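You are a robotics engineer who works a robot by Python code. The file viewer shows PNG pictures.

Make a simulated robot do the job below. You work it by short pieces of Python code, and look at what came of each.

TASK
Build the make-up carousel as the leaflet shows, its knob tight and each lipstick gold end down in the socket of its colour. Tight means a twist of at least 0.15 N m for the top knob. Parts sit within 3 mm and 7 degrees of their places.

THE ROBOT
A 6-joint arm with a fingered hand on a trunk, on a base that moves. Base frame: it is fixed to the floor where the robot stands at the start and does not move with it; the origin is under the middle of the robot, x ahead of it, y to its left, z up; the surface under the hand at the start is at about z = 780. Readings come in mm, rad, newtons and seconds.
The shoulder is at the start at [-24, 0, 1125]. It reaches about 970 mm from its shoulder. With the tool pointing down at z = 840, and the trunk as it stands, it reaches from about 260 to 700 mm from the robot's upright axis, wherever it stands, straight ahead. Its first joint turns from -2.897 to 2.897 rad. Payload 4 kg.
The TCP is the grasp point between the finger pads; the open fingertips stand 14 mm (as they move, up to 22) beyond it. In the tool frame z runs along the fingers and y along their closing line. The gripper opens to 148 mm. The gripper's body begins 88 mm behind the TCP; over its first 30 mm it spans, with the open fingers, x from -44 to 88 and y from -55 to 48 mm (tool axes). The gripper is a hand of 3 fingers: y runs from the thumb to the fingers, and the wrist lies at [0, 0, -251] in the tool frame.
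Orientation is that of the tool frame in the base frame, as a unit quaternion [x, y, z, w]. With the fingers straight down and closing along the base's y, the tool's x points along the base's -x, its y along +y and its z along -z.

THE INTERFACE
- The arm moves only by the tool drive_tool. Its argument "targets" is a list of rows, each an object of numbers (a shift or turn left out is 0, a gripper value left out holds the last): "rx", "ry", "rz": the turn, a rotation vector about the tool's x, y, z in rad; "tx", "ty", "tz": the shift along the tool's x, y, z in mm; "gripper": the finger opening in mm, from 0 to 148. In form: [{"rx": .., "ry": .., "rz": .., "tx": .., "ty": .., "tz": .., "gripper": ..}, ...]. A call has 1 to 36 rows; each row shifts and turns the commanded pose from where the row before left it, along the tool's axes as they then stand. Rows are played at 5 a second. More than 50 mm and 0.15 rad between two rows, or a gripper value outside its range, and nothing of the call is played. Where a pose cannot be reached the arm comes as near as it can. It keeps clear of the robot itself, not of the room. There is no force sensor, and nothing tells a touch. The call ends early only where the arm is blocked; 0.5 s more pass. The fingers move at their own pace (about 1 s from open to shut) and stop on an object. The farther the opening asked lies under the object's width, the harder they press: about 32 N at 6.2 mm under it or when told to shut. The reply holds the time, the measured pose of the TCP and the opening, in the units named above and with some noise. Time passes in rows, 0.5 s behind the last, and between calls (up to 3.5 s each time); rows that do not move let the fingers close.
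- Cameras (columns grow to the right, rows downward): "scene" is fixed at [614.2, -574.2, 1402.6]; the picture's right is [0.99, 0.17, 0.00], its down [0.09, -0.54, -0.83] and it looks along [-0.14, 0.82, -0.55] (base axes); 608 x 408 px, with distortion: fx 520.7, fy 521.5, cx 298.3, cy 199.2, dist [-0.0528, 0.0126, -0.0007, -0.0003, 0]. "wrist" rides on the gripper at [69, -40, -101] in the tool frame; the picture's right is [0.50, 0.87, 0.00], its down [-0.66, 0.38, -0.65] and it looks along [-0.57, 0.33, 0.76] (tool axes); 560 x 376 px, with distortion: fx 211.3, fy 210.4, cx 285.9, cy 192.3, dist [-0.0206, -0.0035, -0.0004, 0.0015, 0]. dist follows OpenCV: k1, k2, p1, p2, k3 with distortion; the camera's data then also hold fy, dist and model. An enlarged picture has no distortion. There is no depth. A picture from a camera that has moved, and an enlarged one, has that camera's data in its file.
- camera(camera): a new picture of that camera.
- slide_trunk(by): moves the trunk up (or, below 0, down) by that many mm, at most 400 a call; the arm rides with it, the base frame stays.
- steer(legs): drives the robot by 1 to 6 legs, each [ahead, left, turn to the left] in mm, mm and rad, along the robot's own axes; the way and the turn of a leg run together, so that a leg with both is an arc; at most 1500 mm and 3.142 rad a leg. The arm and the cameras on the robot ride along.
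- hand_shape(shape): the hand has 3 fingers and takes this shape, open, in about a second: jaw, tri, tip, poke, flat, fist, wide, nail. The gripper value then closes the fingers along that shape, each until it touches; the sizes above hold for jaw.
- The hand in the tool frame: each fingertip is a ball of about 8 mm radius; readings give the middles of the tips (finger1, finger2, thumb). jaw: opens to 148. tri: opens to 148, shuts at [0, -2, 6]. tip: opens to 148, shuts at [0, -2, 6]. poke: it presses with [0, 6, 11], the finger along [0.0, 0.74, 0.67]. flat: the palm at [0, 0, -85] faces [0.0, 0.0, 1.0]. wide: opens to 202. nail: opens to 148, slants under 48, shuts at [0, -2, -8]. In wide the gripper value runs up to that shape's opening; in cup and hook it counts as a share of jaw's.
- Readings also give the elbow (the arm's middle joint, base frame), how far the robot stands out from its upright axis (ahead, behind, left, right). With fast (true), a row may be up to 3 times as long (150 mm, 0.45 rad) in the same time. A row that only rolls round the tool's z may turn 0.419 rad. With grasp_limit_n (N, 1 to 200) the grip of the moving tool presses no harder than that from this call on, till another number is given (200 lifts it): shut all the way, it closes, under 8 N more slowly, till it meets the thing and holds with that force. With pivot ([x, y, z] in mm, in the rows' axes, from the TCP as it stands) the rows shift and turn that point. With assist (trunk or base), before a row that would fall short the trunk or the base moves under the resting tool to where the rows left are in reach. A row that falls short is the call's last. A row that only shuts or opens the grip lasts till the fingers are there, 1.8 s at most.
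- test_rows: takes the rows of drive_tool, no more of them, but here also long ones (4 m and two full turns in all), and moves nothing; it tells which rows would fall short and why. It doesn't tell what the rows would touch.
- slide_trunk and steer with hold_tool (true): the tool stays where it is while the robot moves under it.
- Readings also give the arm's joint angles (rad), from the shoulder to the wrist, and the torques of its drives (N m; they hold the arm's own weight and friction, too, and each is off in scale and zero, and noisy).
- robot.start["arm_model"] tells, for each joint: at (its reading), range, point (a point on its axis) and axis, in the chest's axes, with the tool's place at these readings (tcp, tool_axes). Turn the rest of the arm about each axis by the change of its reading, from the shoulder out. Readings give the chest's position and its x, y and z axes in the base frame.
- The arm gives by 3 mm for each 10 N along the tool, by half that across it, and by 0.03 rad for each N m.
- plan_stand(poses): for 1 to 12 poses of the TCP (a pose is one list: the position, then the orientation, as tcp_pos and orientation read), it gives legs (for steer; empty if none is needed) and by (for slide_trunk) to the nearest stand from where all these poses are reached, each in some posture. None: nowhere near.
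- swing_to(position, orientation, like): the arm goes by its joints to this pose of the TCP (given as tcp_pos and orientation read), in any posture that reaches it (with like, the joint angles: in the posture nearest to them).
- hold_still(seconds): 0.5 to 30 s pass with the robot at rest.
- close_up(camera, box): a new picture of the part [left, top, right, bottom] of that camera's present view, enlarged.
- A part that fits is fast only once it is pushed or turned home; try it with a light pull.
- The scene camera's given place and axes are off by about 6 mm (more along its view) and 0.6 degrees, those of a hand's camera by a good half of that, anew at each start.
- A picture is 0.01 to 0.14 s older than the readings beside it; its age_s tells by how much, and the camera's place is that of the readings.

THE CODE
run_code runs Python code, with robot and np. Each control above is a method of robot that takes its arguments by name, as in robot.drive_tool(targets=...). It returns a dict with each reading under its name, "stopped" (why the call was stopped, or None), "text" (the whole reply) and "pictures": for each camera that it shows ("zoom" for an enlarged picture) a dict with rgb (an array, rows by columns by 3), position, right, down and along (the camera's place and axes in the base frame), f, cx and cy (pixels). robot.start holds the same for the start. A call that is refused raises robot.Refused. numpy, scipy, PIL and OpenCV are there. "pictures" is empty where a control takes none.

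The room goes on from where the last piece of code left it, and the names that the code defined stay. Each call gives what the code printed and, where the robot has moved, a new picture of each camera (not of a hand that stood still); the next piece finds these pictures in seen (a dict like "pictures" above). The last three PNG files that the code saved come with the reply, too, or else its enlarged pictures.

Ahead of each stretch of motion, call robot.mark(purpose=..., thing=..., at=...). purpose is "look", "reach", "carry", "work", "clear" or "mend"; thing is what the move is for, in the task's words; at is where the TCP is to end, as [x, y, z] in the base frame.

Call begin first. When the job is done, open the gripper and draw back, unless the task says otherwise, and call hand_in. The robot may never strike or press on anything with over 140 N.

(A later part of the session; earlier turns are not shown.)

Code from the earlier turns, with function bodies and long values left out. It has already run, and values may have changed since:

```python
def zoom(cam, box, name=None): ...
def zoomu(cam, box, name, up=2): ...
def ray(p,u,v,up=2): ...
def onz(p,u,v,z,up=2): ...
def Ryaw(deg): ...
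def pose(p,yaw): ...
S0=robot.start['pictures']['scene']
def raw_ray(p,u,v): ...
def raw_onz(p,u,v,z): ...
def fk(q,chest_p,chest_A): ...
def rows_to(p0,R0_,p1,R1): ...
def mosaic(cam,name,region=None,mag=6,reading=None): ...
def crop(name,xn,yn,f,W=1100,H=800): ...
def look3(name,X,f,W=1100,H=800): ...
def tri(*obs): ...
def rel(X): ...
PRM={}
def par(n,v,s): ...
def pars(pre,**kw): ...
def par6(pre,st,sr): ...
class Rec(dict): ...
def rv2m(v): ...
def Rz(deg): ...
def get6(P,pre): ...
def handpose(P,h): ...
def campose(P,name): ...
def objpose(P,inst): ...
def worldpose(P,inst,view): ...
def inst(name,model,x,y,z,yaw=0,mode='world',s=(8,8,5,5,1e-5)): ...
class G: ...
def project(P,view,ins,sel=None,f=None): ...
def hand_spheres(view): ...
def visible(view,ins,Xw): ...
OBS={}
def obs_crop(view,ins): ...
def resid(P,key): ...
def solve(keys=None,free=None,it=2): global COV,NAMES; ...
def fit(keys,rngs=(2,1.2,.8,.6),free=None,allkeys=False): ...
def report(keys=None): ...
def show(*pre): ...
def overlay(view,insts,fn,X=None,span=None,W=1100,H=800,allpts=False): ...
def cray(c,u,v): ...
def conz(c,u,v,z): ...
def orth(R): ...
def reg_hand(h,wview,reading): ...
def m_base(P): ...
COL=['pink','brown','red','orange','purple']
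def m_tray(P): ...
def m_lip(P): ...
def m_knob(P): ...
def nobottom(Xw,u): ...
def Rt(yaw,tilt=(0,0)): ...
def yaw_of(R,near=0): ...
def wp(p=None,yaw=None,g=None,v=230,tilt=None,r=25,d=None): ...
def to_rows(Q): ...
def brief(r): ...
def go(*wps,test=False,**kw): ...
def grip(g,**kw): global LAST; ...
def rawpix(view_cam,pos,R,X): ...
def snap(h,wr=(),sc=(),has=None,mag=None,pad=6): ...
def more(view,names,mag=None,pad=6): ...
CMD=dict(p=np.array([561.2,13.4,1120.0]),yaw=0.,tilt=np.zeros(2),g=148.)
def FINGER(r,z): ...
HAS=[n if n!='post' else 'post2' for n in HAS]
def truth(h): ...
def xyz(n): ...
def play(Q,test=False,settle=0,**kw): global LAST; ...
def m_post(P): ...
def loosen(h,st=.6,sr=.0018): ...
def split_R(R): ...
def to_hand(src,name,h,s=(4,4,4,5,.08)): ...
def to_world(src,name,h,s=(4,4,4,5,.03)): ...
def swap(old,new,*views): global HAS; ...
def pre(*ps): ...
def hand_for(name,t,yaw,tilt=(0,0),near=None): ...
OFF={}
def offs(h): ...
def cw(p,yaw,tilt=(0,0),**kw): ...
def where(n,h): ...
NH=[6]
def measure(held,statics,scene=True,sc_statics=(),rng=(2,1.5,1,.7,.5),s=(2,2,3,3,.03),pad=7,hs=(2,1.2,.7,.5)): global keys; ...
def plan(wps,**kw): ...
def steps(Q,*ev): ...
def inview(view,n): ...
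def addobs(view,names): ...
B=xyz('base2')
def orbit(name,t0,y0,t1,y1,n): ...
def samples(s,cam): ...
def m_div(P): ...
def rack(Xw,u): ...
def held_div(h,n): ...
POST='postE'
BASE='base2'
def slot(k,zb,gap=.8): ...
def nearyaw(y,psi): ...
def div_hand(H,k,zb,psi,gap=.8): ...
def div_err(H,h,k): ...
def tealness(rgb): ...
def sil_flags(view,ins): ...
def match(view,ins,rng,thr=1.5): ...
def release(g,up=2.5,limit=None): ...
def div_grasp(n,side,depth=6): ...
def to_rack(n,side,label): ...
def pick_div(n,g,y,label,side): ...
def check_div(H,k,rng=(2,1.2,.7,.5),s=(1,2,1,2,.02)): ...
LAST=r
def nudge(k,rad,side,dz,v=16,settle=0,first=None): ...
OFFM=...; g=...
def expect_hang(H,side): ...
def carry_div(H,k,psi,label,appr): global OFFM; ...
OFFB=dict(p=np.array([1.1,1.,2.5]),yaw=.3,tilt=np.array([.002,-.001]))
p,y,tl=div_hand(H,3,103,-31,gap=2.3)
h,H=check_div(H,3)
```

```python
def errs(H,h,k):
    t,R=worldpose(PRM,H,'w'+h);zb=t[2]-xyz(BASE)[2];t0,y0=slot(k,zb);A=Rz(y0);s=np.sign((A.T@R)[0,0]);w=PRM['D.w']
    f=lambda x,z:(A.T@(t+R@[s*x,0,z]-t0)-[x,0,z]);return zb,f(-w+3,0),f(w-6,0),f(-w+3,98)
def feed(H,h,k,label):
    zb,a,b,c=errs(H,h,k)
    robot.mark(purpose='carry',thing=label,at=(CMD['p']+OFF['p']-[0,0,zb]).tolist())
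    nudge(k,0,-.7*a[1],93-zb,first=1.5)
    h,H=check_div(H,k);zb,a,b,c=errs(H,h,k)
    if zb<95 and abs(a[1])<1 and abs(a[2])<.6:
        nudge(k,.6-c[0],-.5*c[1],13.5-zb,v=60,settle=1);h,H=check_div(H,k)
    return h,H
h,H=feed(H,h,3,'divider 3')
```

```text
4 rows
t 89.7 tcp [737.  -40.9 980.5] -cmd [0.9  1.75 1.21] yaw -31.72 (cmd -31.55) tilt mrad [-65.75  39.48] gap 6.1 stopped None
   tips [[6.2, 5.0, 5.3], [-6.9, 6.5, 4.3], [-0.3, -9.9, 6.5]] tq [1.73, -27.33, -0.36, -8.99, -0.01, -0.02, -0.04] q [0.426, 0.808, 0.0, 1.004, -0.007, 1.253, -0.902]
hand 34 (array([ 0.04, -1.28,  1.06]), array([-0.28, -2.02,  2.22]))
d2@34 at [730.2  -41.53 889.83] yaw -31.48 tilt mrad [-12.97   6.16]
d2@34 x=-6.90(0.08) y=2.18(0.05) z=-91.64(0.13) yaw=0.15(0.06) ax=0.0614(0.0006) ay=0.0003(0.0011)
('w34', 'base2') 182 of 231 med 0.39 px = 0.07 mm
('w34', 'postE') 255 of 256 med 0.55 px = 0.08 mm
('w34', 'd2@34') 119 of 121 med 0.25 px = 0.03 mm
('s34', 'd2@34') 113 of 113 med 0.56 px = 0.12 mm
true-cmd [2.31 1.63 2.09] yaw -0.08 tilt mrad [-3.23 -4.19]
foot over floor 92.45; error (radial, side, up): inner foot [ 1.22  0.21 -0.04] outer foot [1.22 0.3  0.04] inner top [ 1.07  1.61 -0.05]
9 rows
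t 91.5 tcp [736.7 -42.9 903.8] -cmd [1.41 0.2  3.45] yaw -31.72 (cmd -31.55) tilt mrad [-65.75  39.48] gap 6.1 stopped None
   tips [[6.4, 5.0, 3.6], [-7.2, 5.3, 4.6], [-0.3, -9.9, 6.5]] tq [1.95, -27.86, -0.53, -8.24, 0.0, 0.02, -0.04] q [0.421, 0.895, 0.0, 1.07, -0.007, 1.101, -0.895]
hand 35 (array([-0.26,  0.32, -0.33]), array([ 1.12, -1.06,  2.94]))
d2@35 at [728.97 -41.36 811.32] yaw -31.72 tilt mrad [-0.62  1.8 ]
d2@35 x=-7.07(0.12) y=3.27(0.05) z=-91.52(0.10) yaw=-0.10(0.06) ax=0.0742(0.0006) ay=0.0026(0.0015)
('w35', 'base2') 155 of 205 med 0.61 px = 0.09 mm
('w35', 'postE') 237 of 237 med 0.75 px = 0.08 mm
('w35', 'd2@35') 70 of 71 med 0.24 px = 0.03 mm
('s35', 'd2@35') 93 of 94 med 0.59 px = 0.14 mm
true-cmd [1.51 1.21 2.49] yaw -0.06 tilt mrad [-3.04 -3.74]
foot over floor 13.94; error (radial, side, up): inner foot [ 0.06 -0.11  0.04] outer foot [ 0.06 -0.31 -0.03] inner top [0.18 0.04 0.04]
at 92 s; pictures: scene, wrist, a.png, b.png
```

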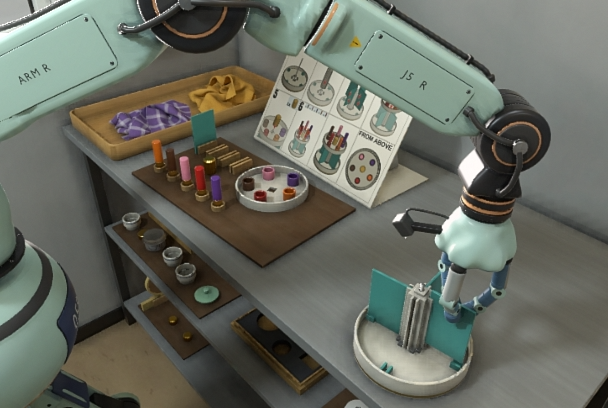

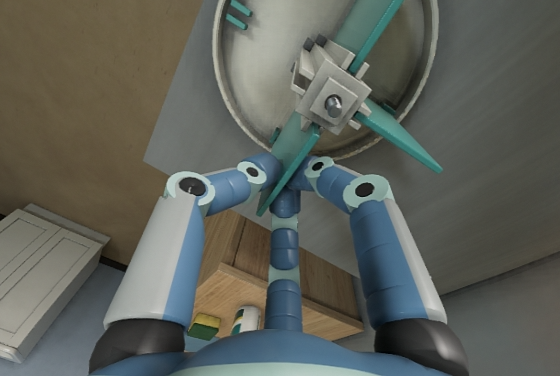

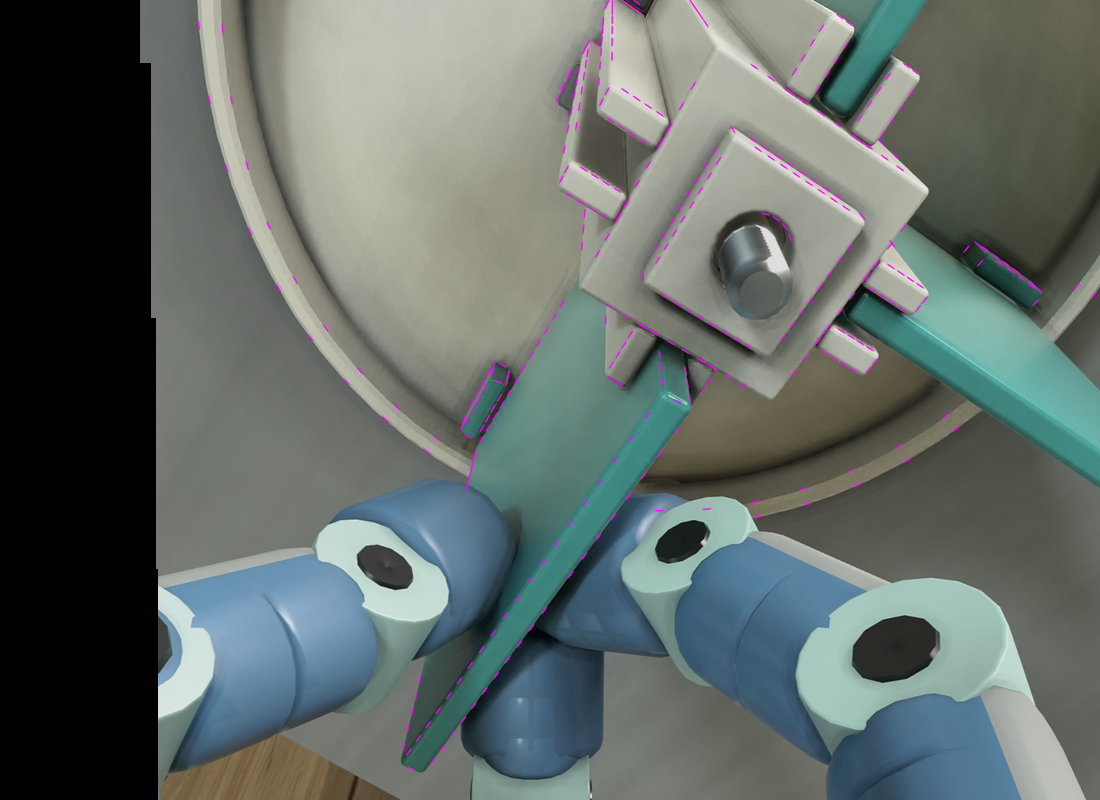

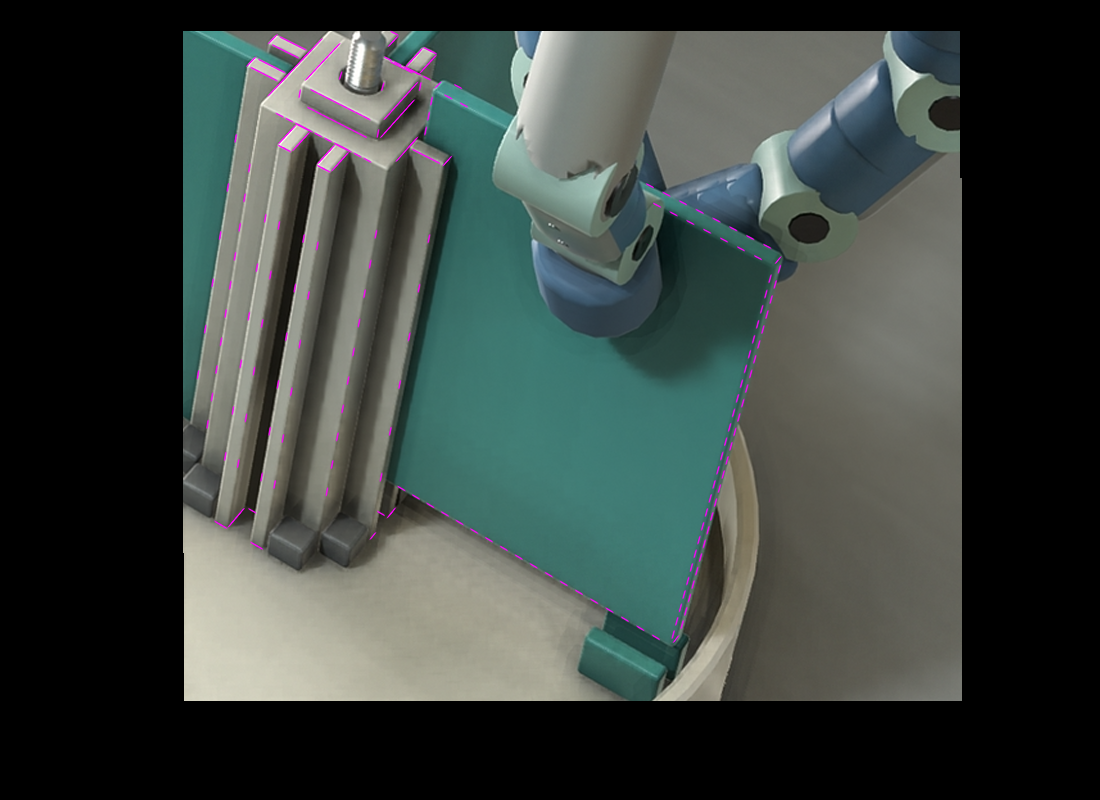

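```python
def seat(H,h,k,label,name):
    zb,a,b,c=errs(H,h,k)
    robot.mark(purpose='work',thing=label,at=(CMD['p']+OFF['p']-[0,0,zb]).tolist())
    nudge(k,.2-a[0],-.7*b[1],-zb-2,v=20,first=2.5,settle=1)
    h,H=check_div(H,k);zb,a,b,c=errs(H,h,k)
    if abs(zb)<1 and abs(b[1])<1.2:
        robot.mark(purpose='clear',thing=label,at=(CMD['p']+OFF['p']).tolist())
        to_world(H,name,h,s=(1,1,.3,1,.01));swap(H,name);return release(20,up=1.5),h,H
    return False,h,H
ok,h,H=seat(H,h,3,'divider 3','e3')
if ok:
    PRM['d1.ax'],PRM['d1.ay']=-.017,-.024;PRM['d1.x'],PRM['d1.y'],PRM['d1.z']=2*xyz('d2')-xyz('d3');PRM['d1.yaw']=54.1
    h,g,y=to_rack('d1',-1,'divider 4')
```

```text
6 rows
t 92.8 tcp [737.  -40.8 889.3] -cmd [1.48 2.18 4.89] yaw -31.72 (cmd -31.55) tilt mrad [-65.75  39.48] gap 6.3 stopped None
   tips [[6.4, 5.0, 3.6], [-6.4, 4.9, 3.8], [-0.3, -9.9, 6.5]] tq [1.86, -25.65, -0.41, -7.52, 0.0, -0.17, -0.04] q [0.417, 0.922, 0.0, 1.063, -0.009, 1.084, -0.892]
hand 36 (array([-0.3 , -0.64, -1.47]), array([-0.51, -1.67,  1.77]))
d2@36 at [729.19 -40.85 797.4 ] yaw -30.98 tilt mrad [-2.55  1.02]
d2@36 x=-7.54(0.13) y=2.54(0.07) z=-90.78(0.11) yaw=0.65(0.08) ax=0.0691(0.0007) ay=0.0036(0.0021)
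('w36', 'base2') 146 of 200 med 0.57 px = 0.07 mm
('w36', 'postE') 243 of 245 med 0.65 px = 0.07 mm
('w36', 'd2@36') 53 of 54 med 0.54 px = 0.07 mm
('s36', 'd2@36') 75 of 77 med 0.84 px = 0.20 mm
true-cmd [1.86 1.76 3.75] yaw -0.07 tilt mrad [-1.08 -8.11]
foot over floor 0.02; error (radial, side, up): inner foot [-0.03  0.08 -0.01] outer foot [-0.03  0.59  0.01] inner top [-0.07  0.34 -0.01]
2 rows
t 94.0 tcp [736.7 -42.5 887.8] -cmd [1.18 0.48 1.89] yaw -31.72 (cmd -31.55) tilt mrad [-65.75  39.48] gap 20.3 stopped None
   tips [[15.2, 8.1, 7.1], [-14.9, 8.9, 5.2], [-0.4, -18.0, 6.1]] tq [2.11, -28.13, -0.42, -8.41, -0.04, 0.04, -0.1] q [0.419, 0.92, 0.0, 1.066, -0.007, 1.08, -0.894]
tip radii [17.22 17.36 18.  ]
[187.45 525.75 877.33] 54.1
23 rows
t 98.9 tcp [186.9 526.8 901.9] -cmd [-1.35  0.75  1.17] yaw 54.16 (cmd 53.95) tilt mrad [-0.87 -2.69] gap 32.8 stopped None
   tips [[20.7, 11.4, 6.2], [-20.9, 12.2, 6.0], [-0.2, -23.1, 5.4]] tq [-0.85, -27.56, -0.43, -8.21, 0.18, -0.02, -0.08] q [-0.894, 0.883, 0.0, 1.175, -0.124, 1.005, -1.023]
hand 37 (array([-0.21,  0.65, -1.04]), array([1.44, 0.44, 1.92]))
('w37', 'd1') 89 of 127 med 0.41 px = 0.06 mm
('s37', 'd1') 80 of 118 med 0.49 px = 0.20 mm
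d1 x=195.15(0.12) y=530.20(0.42) z=785.57(0.09) yaw=54.06(0.08) ax=0.0005(0.0043) ay=-0.0236(0.0015)
true-cmd [-1.45  1.07  0.65] yaw 0.32 tilt mrad [ 0.57 -2.25]
hand [186.8  527.13 901.38] grasp [186.46 525.73 877.35] 54.05890766729187
at 99 s; pictures: scene, wrist, a.png, b.png
```

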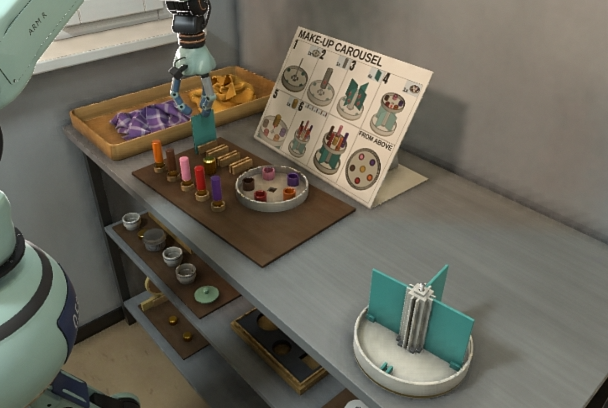

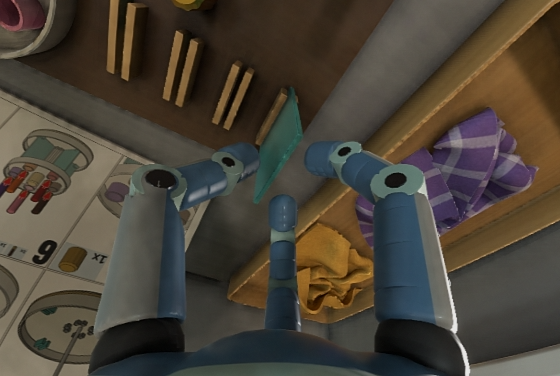

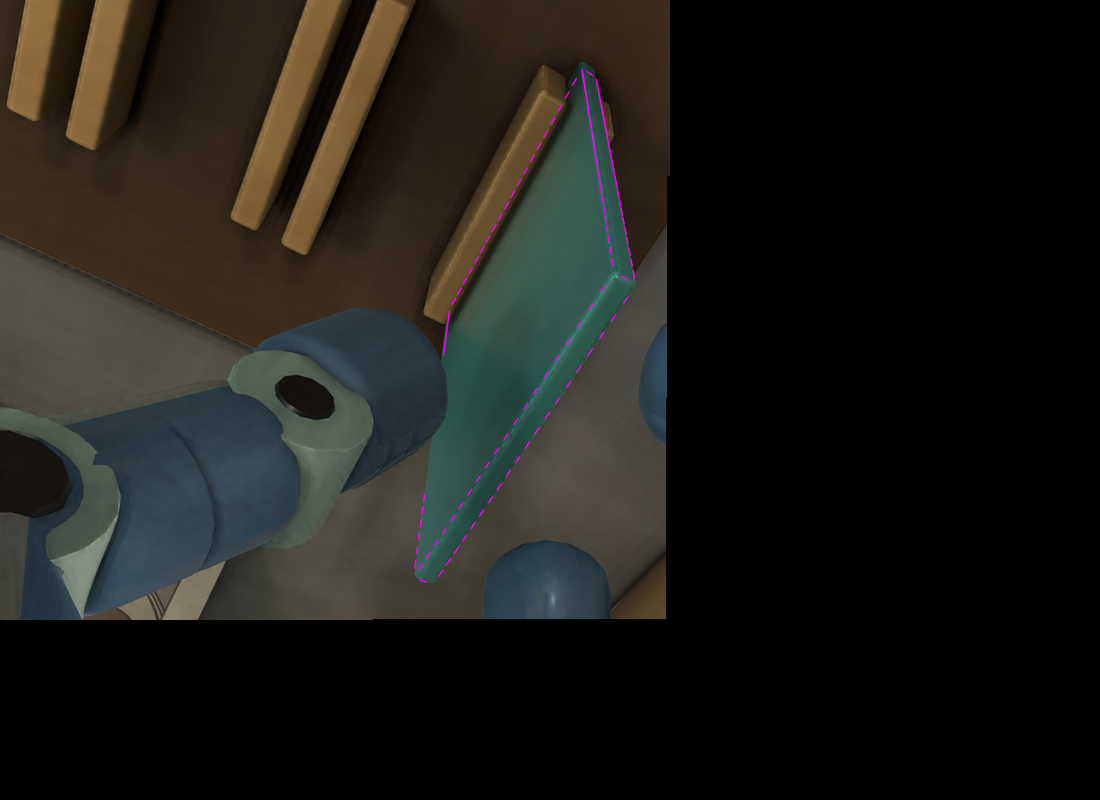

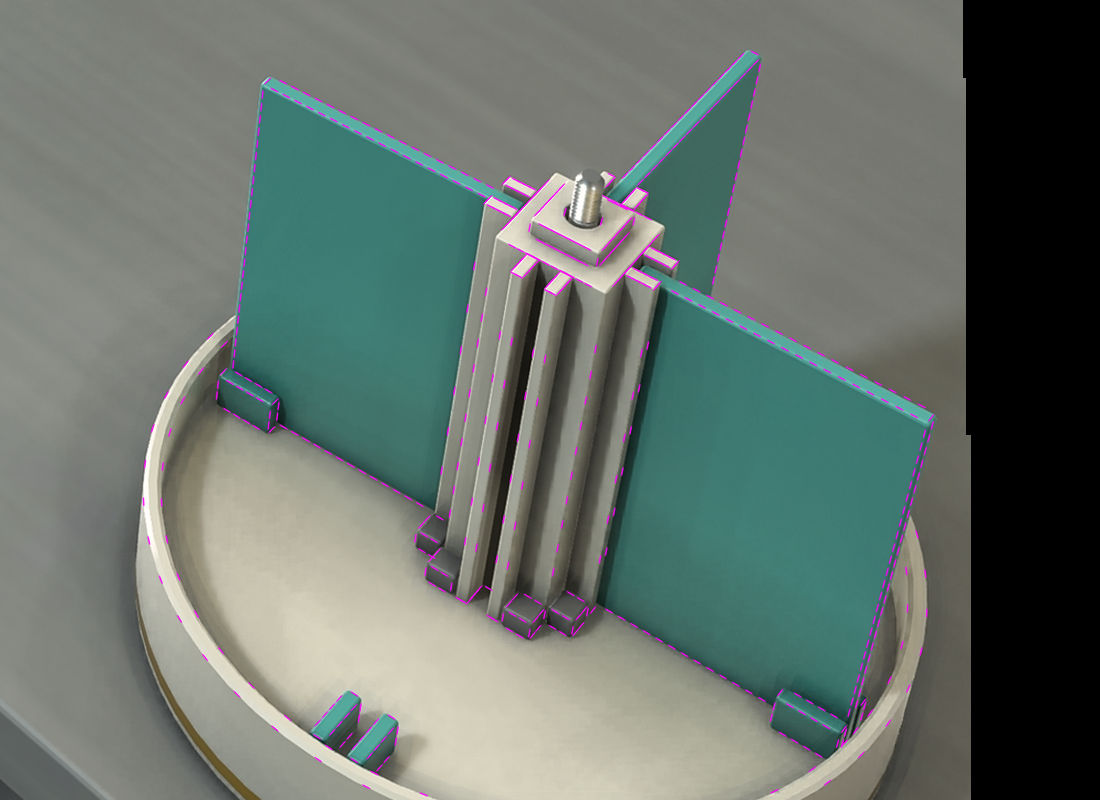

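```python
def pick_div(n,g,y,label,side):
    robot.mark(purpose='reach',thing=label,at=g.tolist())
    go(cw(g,y,v=60));r=grip(0,grasp_limit_n=7)
    NH[0]+=1;h=str(NH[0]);snap(h,wr=[n],sc=[n]);loosen(h)
    H=n+'@'+h;to_hand(n,H,h,s=(2,3,2,3,.04));swap(n,H,'w'+h,'s'+h)
    kh=addobs('w'+h,[H])+addobs('s'+h,[H])
    for k in kh: OBS[k]['excl']=rack
    fit(kh,(4,3,2,1.2,.7,.5),free=pre(H));report(kh);show(H);overlay('w'+h,[H],'c.png',X=g,span=150);return H
OFF.update(p=(OFF['p']+OFFM['p'])/2+[0,0,.7],tilt=np.zeros(2))
H=pick_div('d1',g,y,'divider 4',-1)
if LAST['finger_gap']<7 and abs(PRM[H+'.ax'])<.07:
    expect_hang(H,-.5);PRM[H+'.ax']=.05;PRM[H+'.y']+=.8
    h,H=carry_div(H,2,59,'divider 4',(-14,10,34))
```

```text
3 rows
t 100.0 tcp [188.3 525.  877. ] -cmd [ 0.72 -0.34  0.98] yaw 54.16 (cmd 53.74) tilt mrad [ 0.91 -1.78] gap 32.8 stopped None
   tips [[20.7, 11.4, 6.2], [-20.9, 12.2, 6.0], [-0.2, -23.1, 5.4]] tq [-1.55, -27.59, -0.43, -7.89, 0.05, -0.04, -0.04] q [-0.887, 0.915, 0.0, 1.185, -0.126, 0.962, -1.023]
t 101.5 tcp [187.8 525.  877. ] -cmd [ 0.22 -0.34  0.98] yaw 54.16 (cmd 53.74) tilt mrad [ 0.91 -1.78] gap 6.4 stopped None
   tips [[7.1, 4.8, 6.8], [-11.0, 7.4, 5.7], [-0.2, -12.7, 5.6]] tq [-0.96, -26.58, -0.54, -8.06, 0.05, -0.01, -0.09] q [-0.888, 0.915, 0.0, 1.187, -0.126, 0.96, -1.021]
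hand 38 (array([-1.08,  1.45, -0.35]), array([-0.36,  1.12,  2.05]))
('w38', 'd1@38') 91 of 124 med 0.33 px = 0.04 mm
('s38', 'd1@38') 72 of 113 med 0.52 px = 0.21 mm
d1@38 x=8.85(0.28) y=-3.58(0.24) z=-92.56(0.18) yaw=0.67(0.07) ax=-0.0006(0.0025) ay=-0.0126(0.0028)
expected [  5.87  -0.19 -92.47]
[657.67 -62.93 995.12] 58.859654210531644 [-0.01 -0.05]
24 rows every row is in reach
fingertips at the last pose, as now bent (base frame): [[650.0, -67.0, 988.0], [658.0, -50.0, 989.0], [669.0, -70.0, 990.0]]
26 rows
t 106.8 tcp [656.9 -62.5 995.9] -cmd [0.33 1.43 3.28] yaw 58.82 (cmd 58.56) tilt mrad [ -8.23 -50.56] gap 3.9 stopped None
   tips [[6.3, 4.4, 6.1], [-6.7, 4.7, 5.3], [0.3, -9.7, 6.8]] tq [1.5, -22.89, -0.19, -8.1, -0.08, -0.11, -0.03] q [0.473, 0.494, 0.0, 1.559, 0.063, 0.92, -2.564]
hand 39 (array([-0.23,  0.19, -0.44]), array([ 2.38, -1.82,  0.74]))
d1@39 at [662.81 -58.56 903.51] yaw 58.82 tilt mrad [-1.38 18.58]
d1@39 x=5.14(0.19) y=2.11(0.08) z=-91.96(0.27) yaw=-0.04(0.06) ax=0.0640(0.0006) ay=0.0328(0.0021)
('w39', 'base2') 170 of 173 med 0.33 px = 0.08 mm
('w39', 'postE') 74 of 77 med 0.62 px = 0.13 mm
('w39', 'd1@39') 122 of 124 med 0.54 px = 0.07 mm
('s39', 'd1@39') 102 of 103 med 0.40 px = 0.08 mm
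true-cmd [0.5  0.46 2.72] yaw 0.31 tilt mrad [2.66 0.01]
foot over floor 106.14; error (radial, side, up): inner foot [ 2.98 -1.72 -0.32] outer foot [ 2.98 -1.95  0.28] inner top [ 1.93 -0.23 -0.33]
at 107 s; pictures: scene, wrist, c.png, a.png, b.png
```

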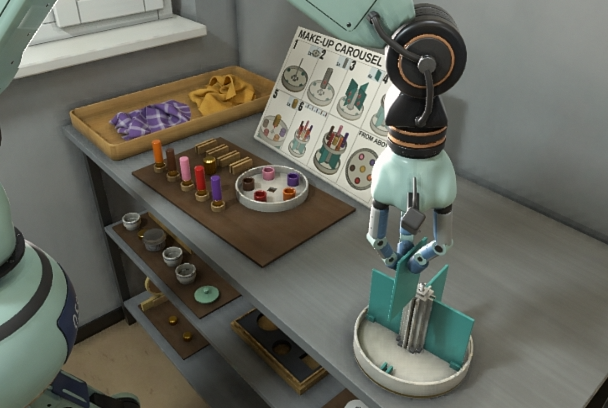

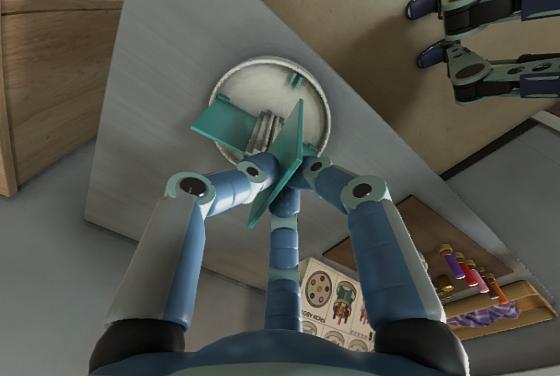

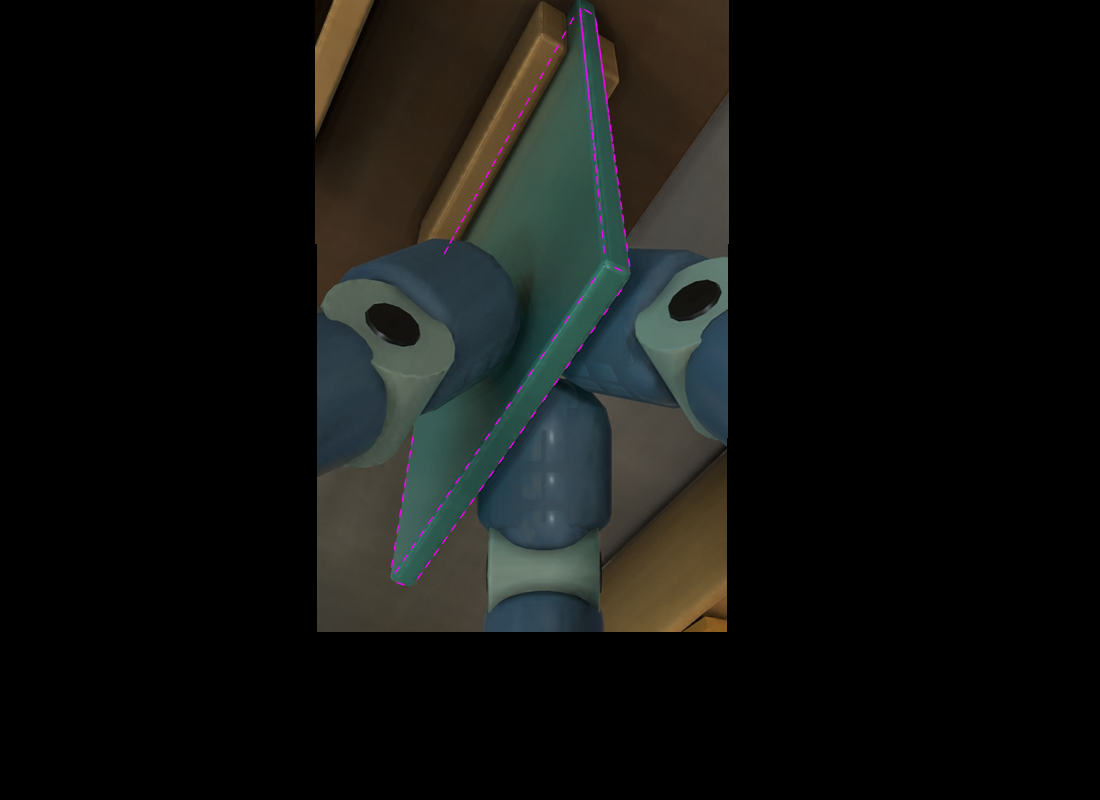

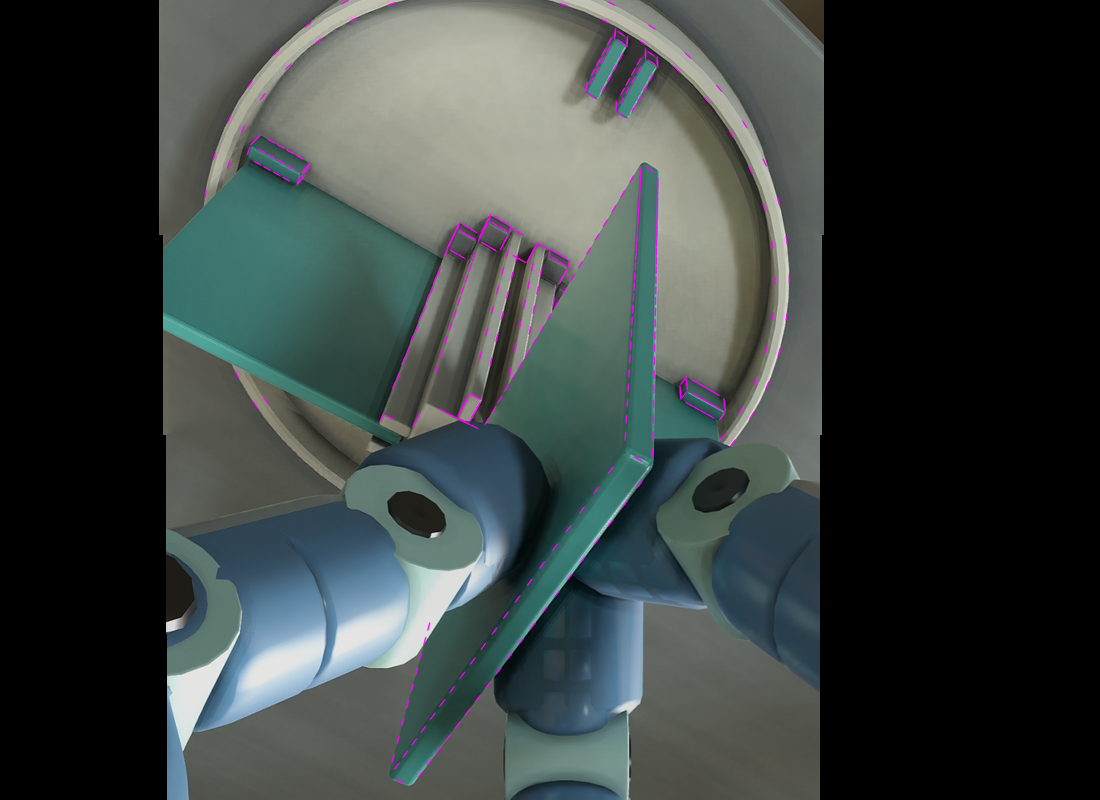

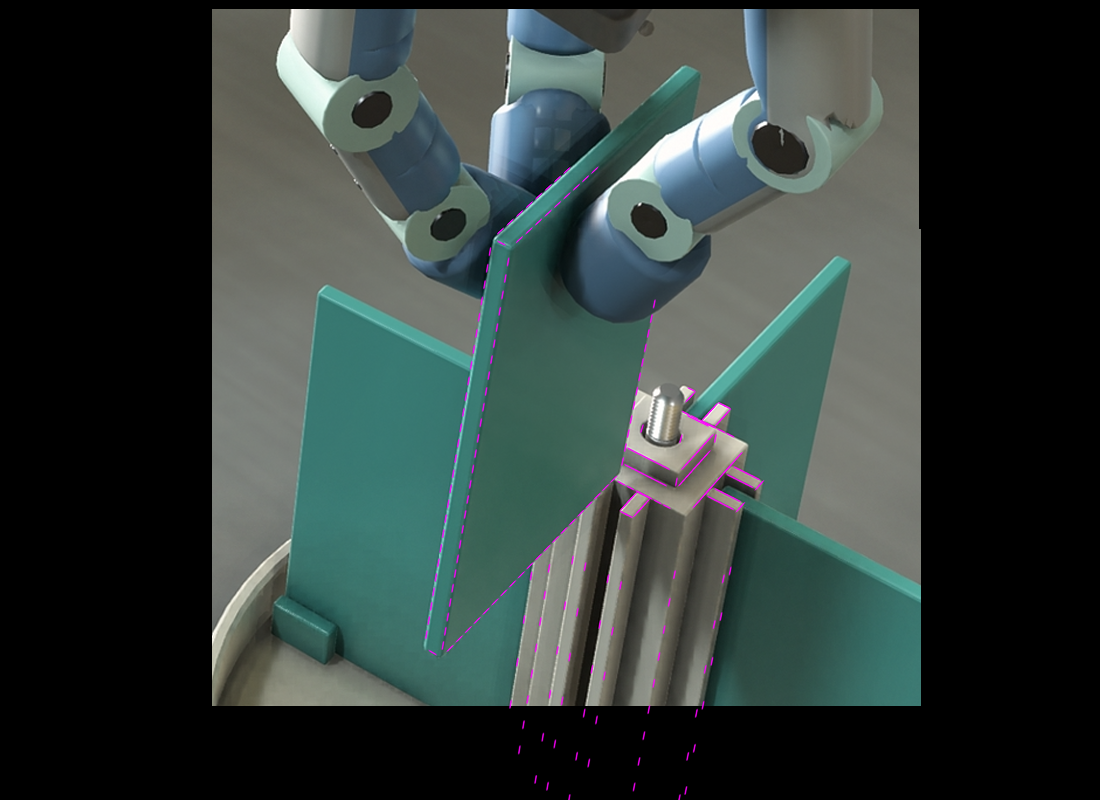

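```python
p,y,tl=div_hand(H,2,103,59,gap=2.3)
robot.mark(purpose='carry',thing='divider 4',at=p.tolist())
go(cw(p,y,tl,v=20),settle=1)
h,H=check_div(H,2);zb,a,b,c=errs(H,h,2)
if abs(a[1])<1.1 and 0<a[0]<3 and abs(c[1]-a[1])<1: h,H=feed(H,h,2,'divider 4')
```

```text
3 rows
t 107.6 tcp [658.6 -63.1 992.6] -cmd [1.38 0.66 3.25] yaw 58.98 (cmd 58.79) tilt mrad [ -4.3  -73.66] gap 3.9 stopped None
   tips [[6.3, 4.4, 6.1], [-6.7, 4.7, 5.3], [0.3, -9.7, 6.8]] tq [2.05, -22.34, -0.4, -8.23, 0.13, -0.09, -0.15] q [0.473, 0.489, 0.0, 1.583, 0.066, 0.88, -2.567]
hand 40 (array([-1.58,  1.55, -0.75]), array([-0.06, -1.02,  0.59]))
d1@40 at [665.61 -57.95 900.29] yaw 58.86 tilt mrad [ 4.68 -4.55]
d1@40 x=5.22(0.19) y=2.01(0.08) z=-91.70(0.25) yaw=-0.08(0.07) ax=0.0639(0.0006) ay=0.0285(0.0020)
('w40', 'base2') 163 of 167 med 0.42 px = 0.10 mm
('w40', 'postE') 63 of 68 med 0.55 px = 0.11 mm
('w40', 'd1@40') 122 of 124 med 0.54 px = 0.07 mm
('s40', 'd1@40') 100 of 100 med 0.75 px = 0.16 mm
true-cmd [0.64 0.66 2.34] yaw 0.14 tilt mrad [ 3.51 -2.22]
foot over floor 102.92; error (radial, side, up): inner foot [1.02 0.34 0.19] outer foot [ 1.02  0.15 -0.17] inner top [1.65 0.19 0.18]
4 rows
t 108.7 tcp [658.2 -63.4 982.7] -cmd [1.18 0.24 3.27] yaw 58.98 (cmd 58.79) tilt mrad [ -2.56 -72.68] gap 3.9 stopped None
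   tips [[6.3, 4.4, 6.1], [-6.7, 4.7, 5.3], [0.3, -9.7, 6.8]] tq [1.91, -22.65, -0.19, -8.36, 0.05, -0.13, -0.11] q [0.471, 0.503, 0.0, 1.592, 0.068, 0.857, -2.567]
hand 41 (array([-0.95,  0.86, -1.98]), array([-0.65, -0.55, -0.5 ]))
d1@41 at [665.23 -58.24 890.27] yaw 58.97 tilt mrad [-1.06  1.37]
d1@41 x=4.98(0.20) y=2.11(0.08) z=-91.69(0.24) yaw=0.05(0.07) ax=0.0649(0.0006) ay=0.0355(0.0022)
('w41', 'base2') 160 of 163 med 0.42 px = 0.10 mm
('w41', 'postE') 51 of 53 med 0.56 px = 0.11 mm
('w41', 'd1@41') 121 of 123 med 0.37 px = 0.05 mm
('s41', 'd1@41') 94 of 94 med 0.27 px = 0.06 mm
true-cmd [0.81 0.43 2.26] yaw 0.13 tilt mrad [ 3.19 -0.73]
foot over floor 92.89; error (radial, side, up): inner foot [ 1.47  0.11 -0.05] outer foot [1.47 0.02 0.04] inner top [ 1.31  0.17 -0.05]
9 rows
t 110.7 tcp [659.1 -61.6 901.1] -cmd [1.79 1.39 1.06] yaw 58.98 (cmd 58.79) tilt mrad [ -2.56 -72.68] gap 3.9 stopped None
   tips [[6.3, 4.4, 6.1], [-6.7, 4.7, 5.3], [0.3, -9.7, 6.8]] tq [1.89, -23.77, -0.28, -7.29, 0.08, -0.11, -0.11] q [0.461, 0.627, 0.0, 1.63, 0.077, 0.695, -2.573]
hand 42 (array([-1.08, -0.5 ,  0.58]), array([-1.23, -0.82, -1.01]))
d1@42 at [665.65 -57.16 810.14] yaw 58.84 tilt mrad [3.61 0.61]
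d1@42 x=5.09(0.19) y=2.15(0.09) z=-91.47(0.28) yaw=-0.05(0.08) ax=0.0666(0.0006) ay=0.0321(0.0021)
('w42', 'base2') 111 of 114 med 0.31 px = 0.06 mm
('w42', 'postE') 134 of 134 med 0.49 px = 0.07 mm
('w42', 'd1@42') 115 of 115 med 0.33 px = 0.04 mm
('s42', 'd1@42') 71 of 71 med 0.70 px = 0.16 mm
true-cmd [0.89 0.66 1.28] yaw 0.09 tilt mrad [ 4.05 -1.23]
foot over floor 12.76; error (radial, side, up): inner foot [ 0.26 -0.04  0.08] outer foot [ 0.26 -0.22 -0.07] inner top [0.53 0.19 0.08]
at 111 s; pictures: scene, wrist, a.png, b.png
```

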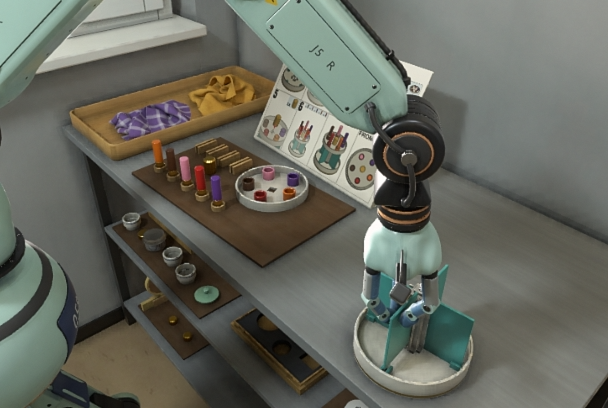

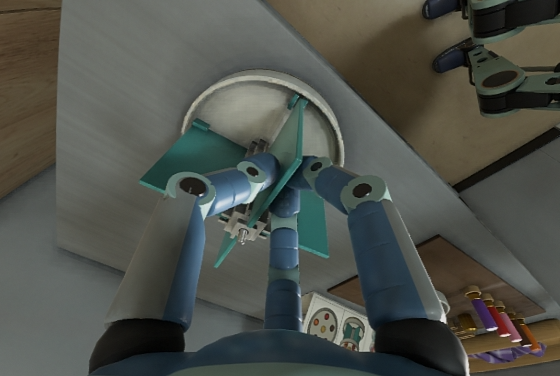

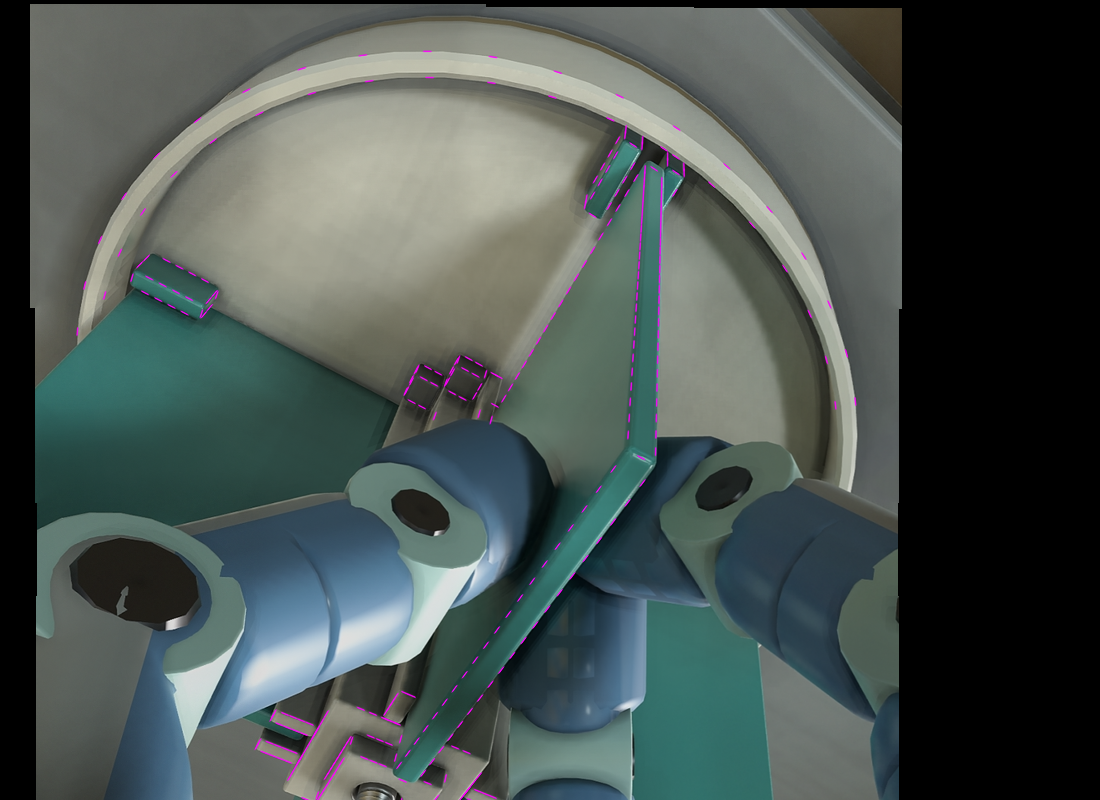

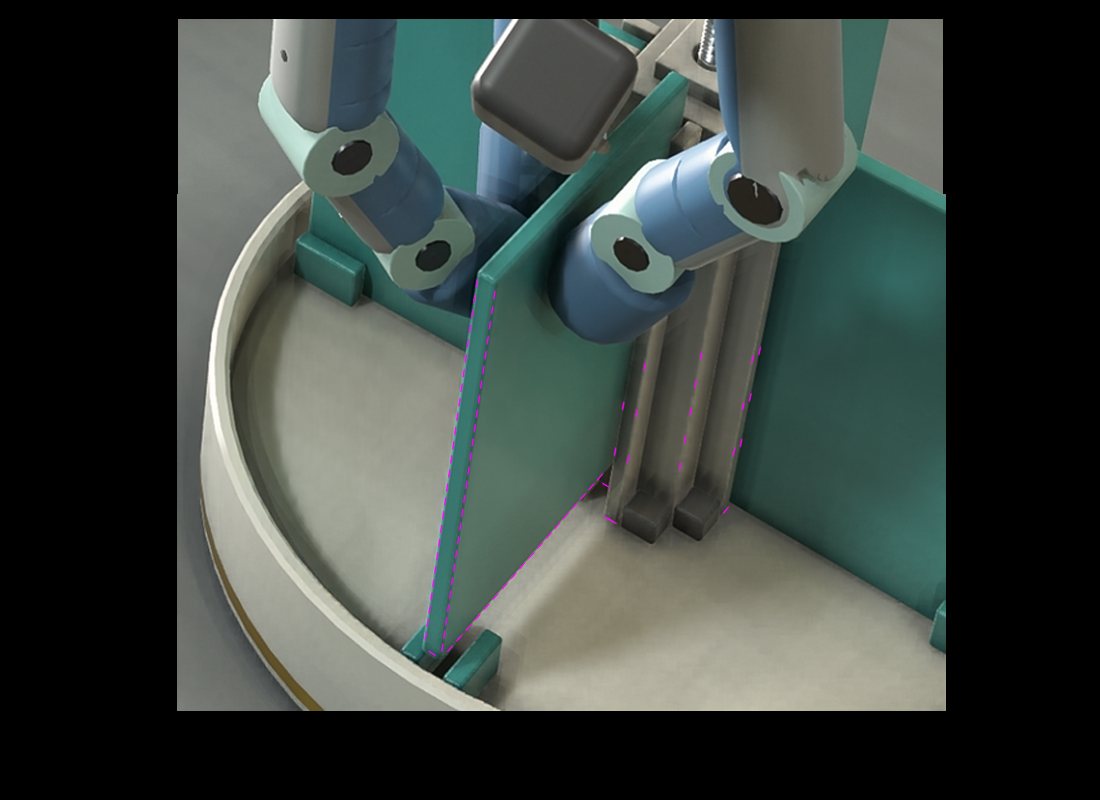

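```python
ok,h,H=seat(H,h,2,'divider 4','e4');print(ok)
for n in ['tray','knob']+COL: print(n,xyz(n))
print(PRM['tray.yaw'],PRM['T.a0'])
c=overlay('s3',[ 'tray'],None,X=[0,0,0],span=1) if False else None
for uv in [(373,207),(252,139)]: print('leaflet foot',raw_onz(S0,*uv,781))
```

```text
6 rows
t 111.9 tcp [659.7 -62.1 889.7] -cmd [2.22 0.92 4.42] yaw 58.98 (cmd 58.79) tilt mrad [ -2.56 -72.68] gap 4.5 stopped None
   tips [[6.3, 4.4, 6.1], [-6.7, 4.7, 5.3], [0.3, -9.7, 6.8]] tq [1.97, -23.6, -0.35, -6.79, 0.06, -0.16, -0.04] q [0.459, 0.651, 0.0, 1.628, 0.079, 0.67, -2.573]
hand 43 (array([-1.67,  0.21, -1.21]), array([-0.04, -2.08, -2.12]))
d1@43 at [666.03 -57.03 796.92] yaw 59.22 tilt mrad [1.06 2.79]
d1@43 x=4.81(0.27) y=2.34(0.09) z=-91.28(0.26) yaw=0.40(0.10) ax=0.0682(0.0007) ay=0.0364(0.0027)
('w43', 'base2') 107 of 109 med 0.42 px = 0.07 mm
('w43', 'postE') 160 of 163 med 0.50 px = 0.07 mm
('w43', 'd1@43') 103 of 103 med 0.41 px = 0.05 mm
('s43', 'd1@43') 56 of 57 med 1.04 px = 0.24 mm
true-cmd [1.29 0.95 2.64] yaw 0.03 tilt mrad [ 4.22 -2.62]
foot over floor -0.46; error (radial, side, up): inner foot [-0.06  0.02 -0.02] outer foot [-0.06  0.21  0.01] inner top [-0.11  0.31 -0.02]
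2 rows
t 113.0 tcp [658.5 -62.6 889.1] -cmd [1.02 0.42 2.32] yaw 58.98 (cmd 58.79) tilt mrad [ -4.3  -73.66] gap 19.0 stopped None
   tips [[14.2, 8.7, 6.2], [-13.6, 7.7, 4.5], [0.1, -17.9, 6.2]] tq [1.91, -23.8, -0.42, -7.31, 0.02, -0.07, -0.1] q [0.459, 0.649, 0.0, 1.63, 0.079, 0.672, -2.573]
tip radii [16.65 15.63 17.9 ]
True
tray [395.78 368.8  790.35]
knob [238.8  425.29 785.57]
pink [209.86 351.89 785.59]
brown [165.13 384.11 785.63]
red [254.46 319.68 785.53]
orange [120.44 416.43 785.57]
purple [299.1  287.5  785.55]
74.28452473967036 36.063419315190494
leaflet foot [616.59 348.56 781.  ]
leaflet foot [287.79 612.23 781.  ]
at 113 s; pictures: scene, wrist, a.png, b.png
```

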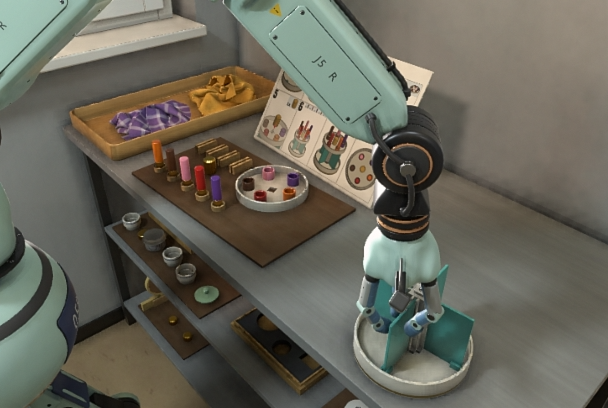

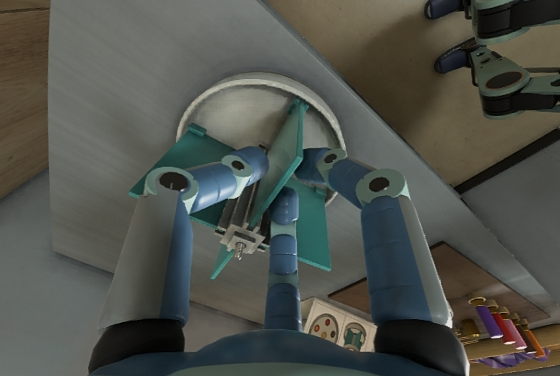

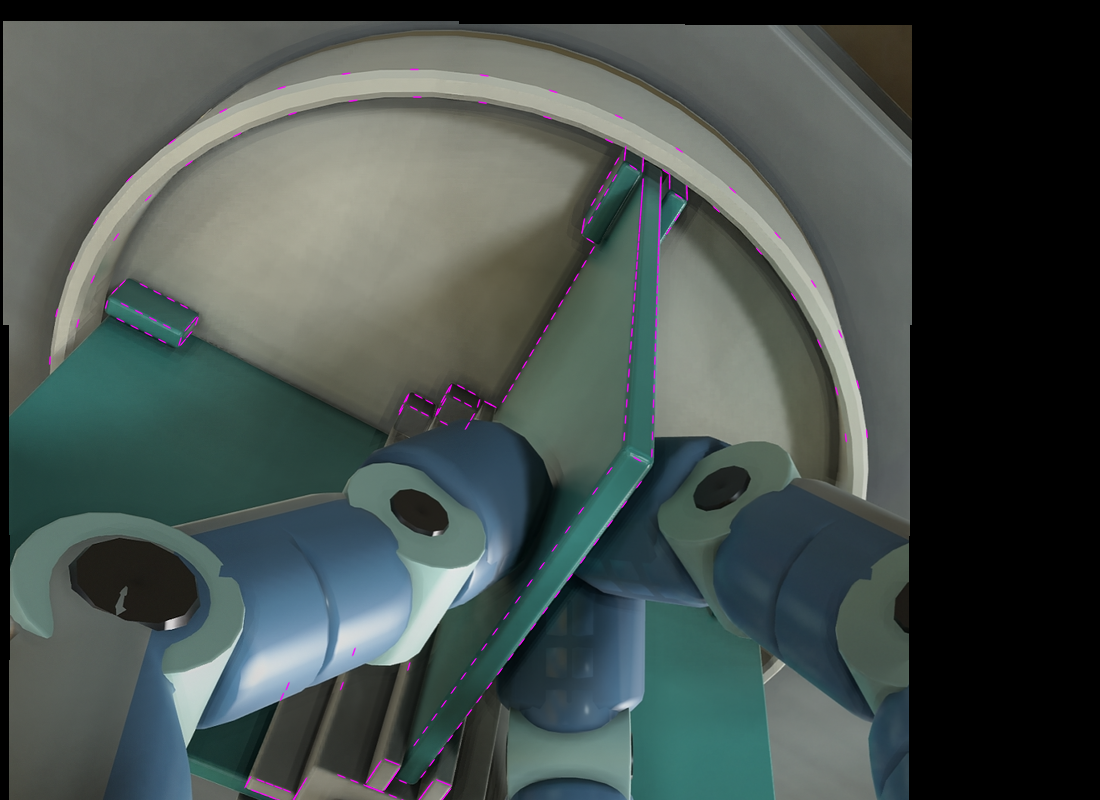

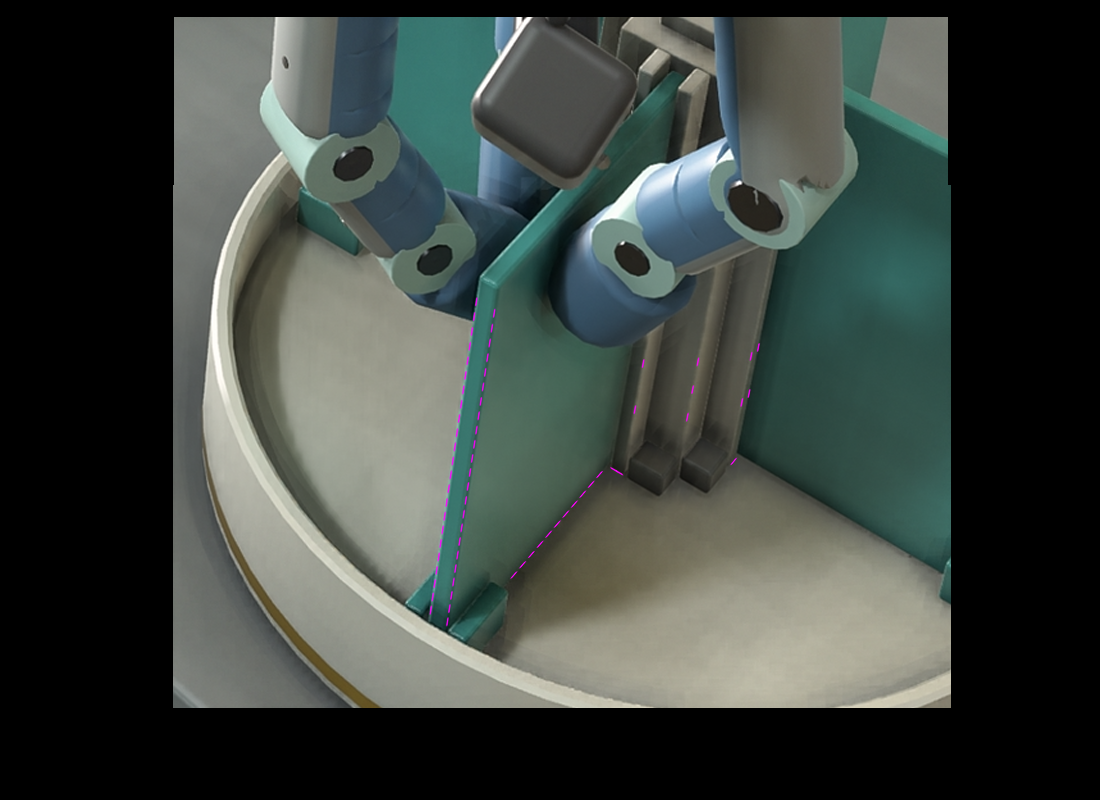

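```python
OFF.update(OFFM);T=xyz('tray')
robot.mark(purpose='reach',thing='top tray',at=[T[0],T[1],870])
Q=plan([wp(d=[0,0,65],v=150,r=35),cw([T[0]+25,T[1]-35,925],58.6,r=40),cw([T[0],T[1],870],58.6,v=140)]);steps(Q,(7,148))
play(Q)
r=robot.hand_shape(shape='wide');LAST=r;CMD['g']=202.;brief(r)
h,_=measure(None,['tray'],sc_statics=[BASE,POST,'tray']);print(truth(h),T)
overlay('w'+h,['tray'],'a.png',X=T,span=260)
overlay('s'+h,[BASE,POST]+[e for e in HAS if e[0]=='e'],'b.png',X=B+[0,0,50],span=240);
```

```text
16 rows
t 116.6 tcp [397.2 370.2 871.3] -cmd [0.62 1.1  1.9 ] yaw 58.67 (cmd 58.45) tilt mrad [0.76 2.72] gap 146.7 stopped None
   tips [[70.7, 41.0, 6.4], [-70.6, 41.2, 6.1], [0.1, -81.9, 5.6]] tq [0.17, -25.17, -0.25, -7.0, 0.17, -0.03, -0.15] q [-0.468, 0.714, 0.0, 1.559, -0.086, 0.752, -1.529]
t 117.5 tcp [397.3 370.  871.7] -cmd [0.72 0.9  2.3 ] yaw 58.67 (cmd 58.45) tilt mrad [1.74 0.98] gap 200.9 stopped None
   tips [[94.2, 54.5, -11.2], [-96.1, 55.6, -12.4], [-0.4, -108.6, -14.0]] tq [0.09, -24.29, -0.41, -7.19, 0.04, 0.02, -0.07] q [-0.466, 0.714, 0.0, 1.56, -0.084, 0.75, -1.531]
hand 44 (array([-1.08, -0.11, -1.21]), array([-0.63, -0.11,  0.22]))
('w44', 'tray') 369 of 370 med 0.41 px = 0.06 mm
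true-cmd [0.43 1.19 2.24] yaw 0.19 tilt mrad [2.23 1.29]
(array([397.01, 370.29, 871.64]), np.float64(58.642034980009335), array([0., 0.])) [395.78 368.8  790.35]
at 118 s; pictures: scene, wrist, a.png, b.png
```

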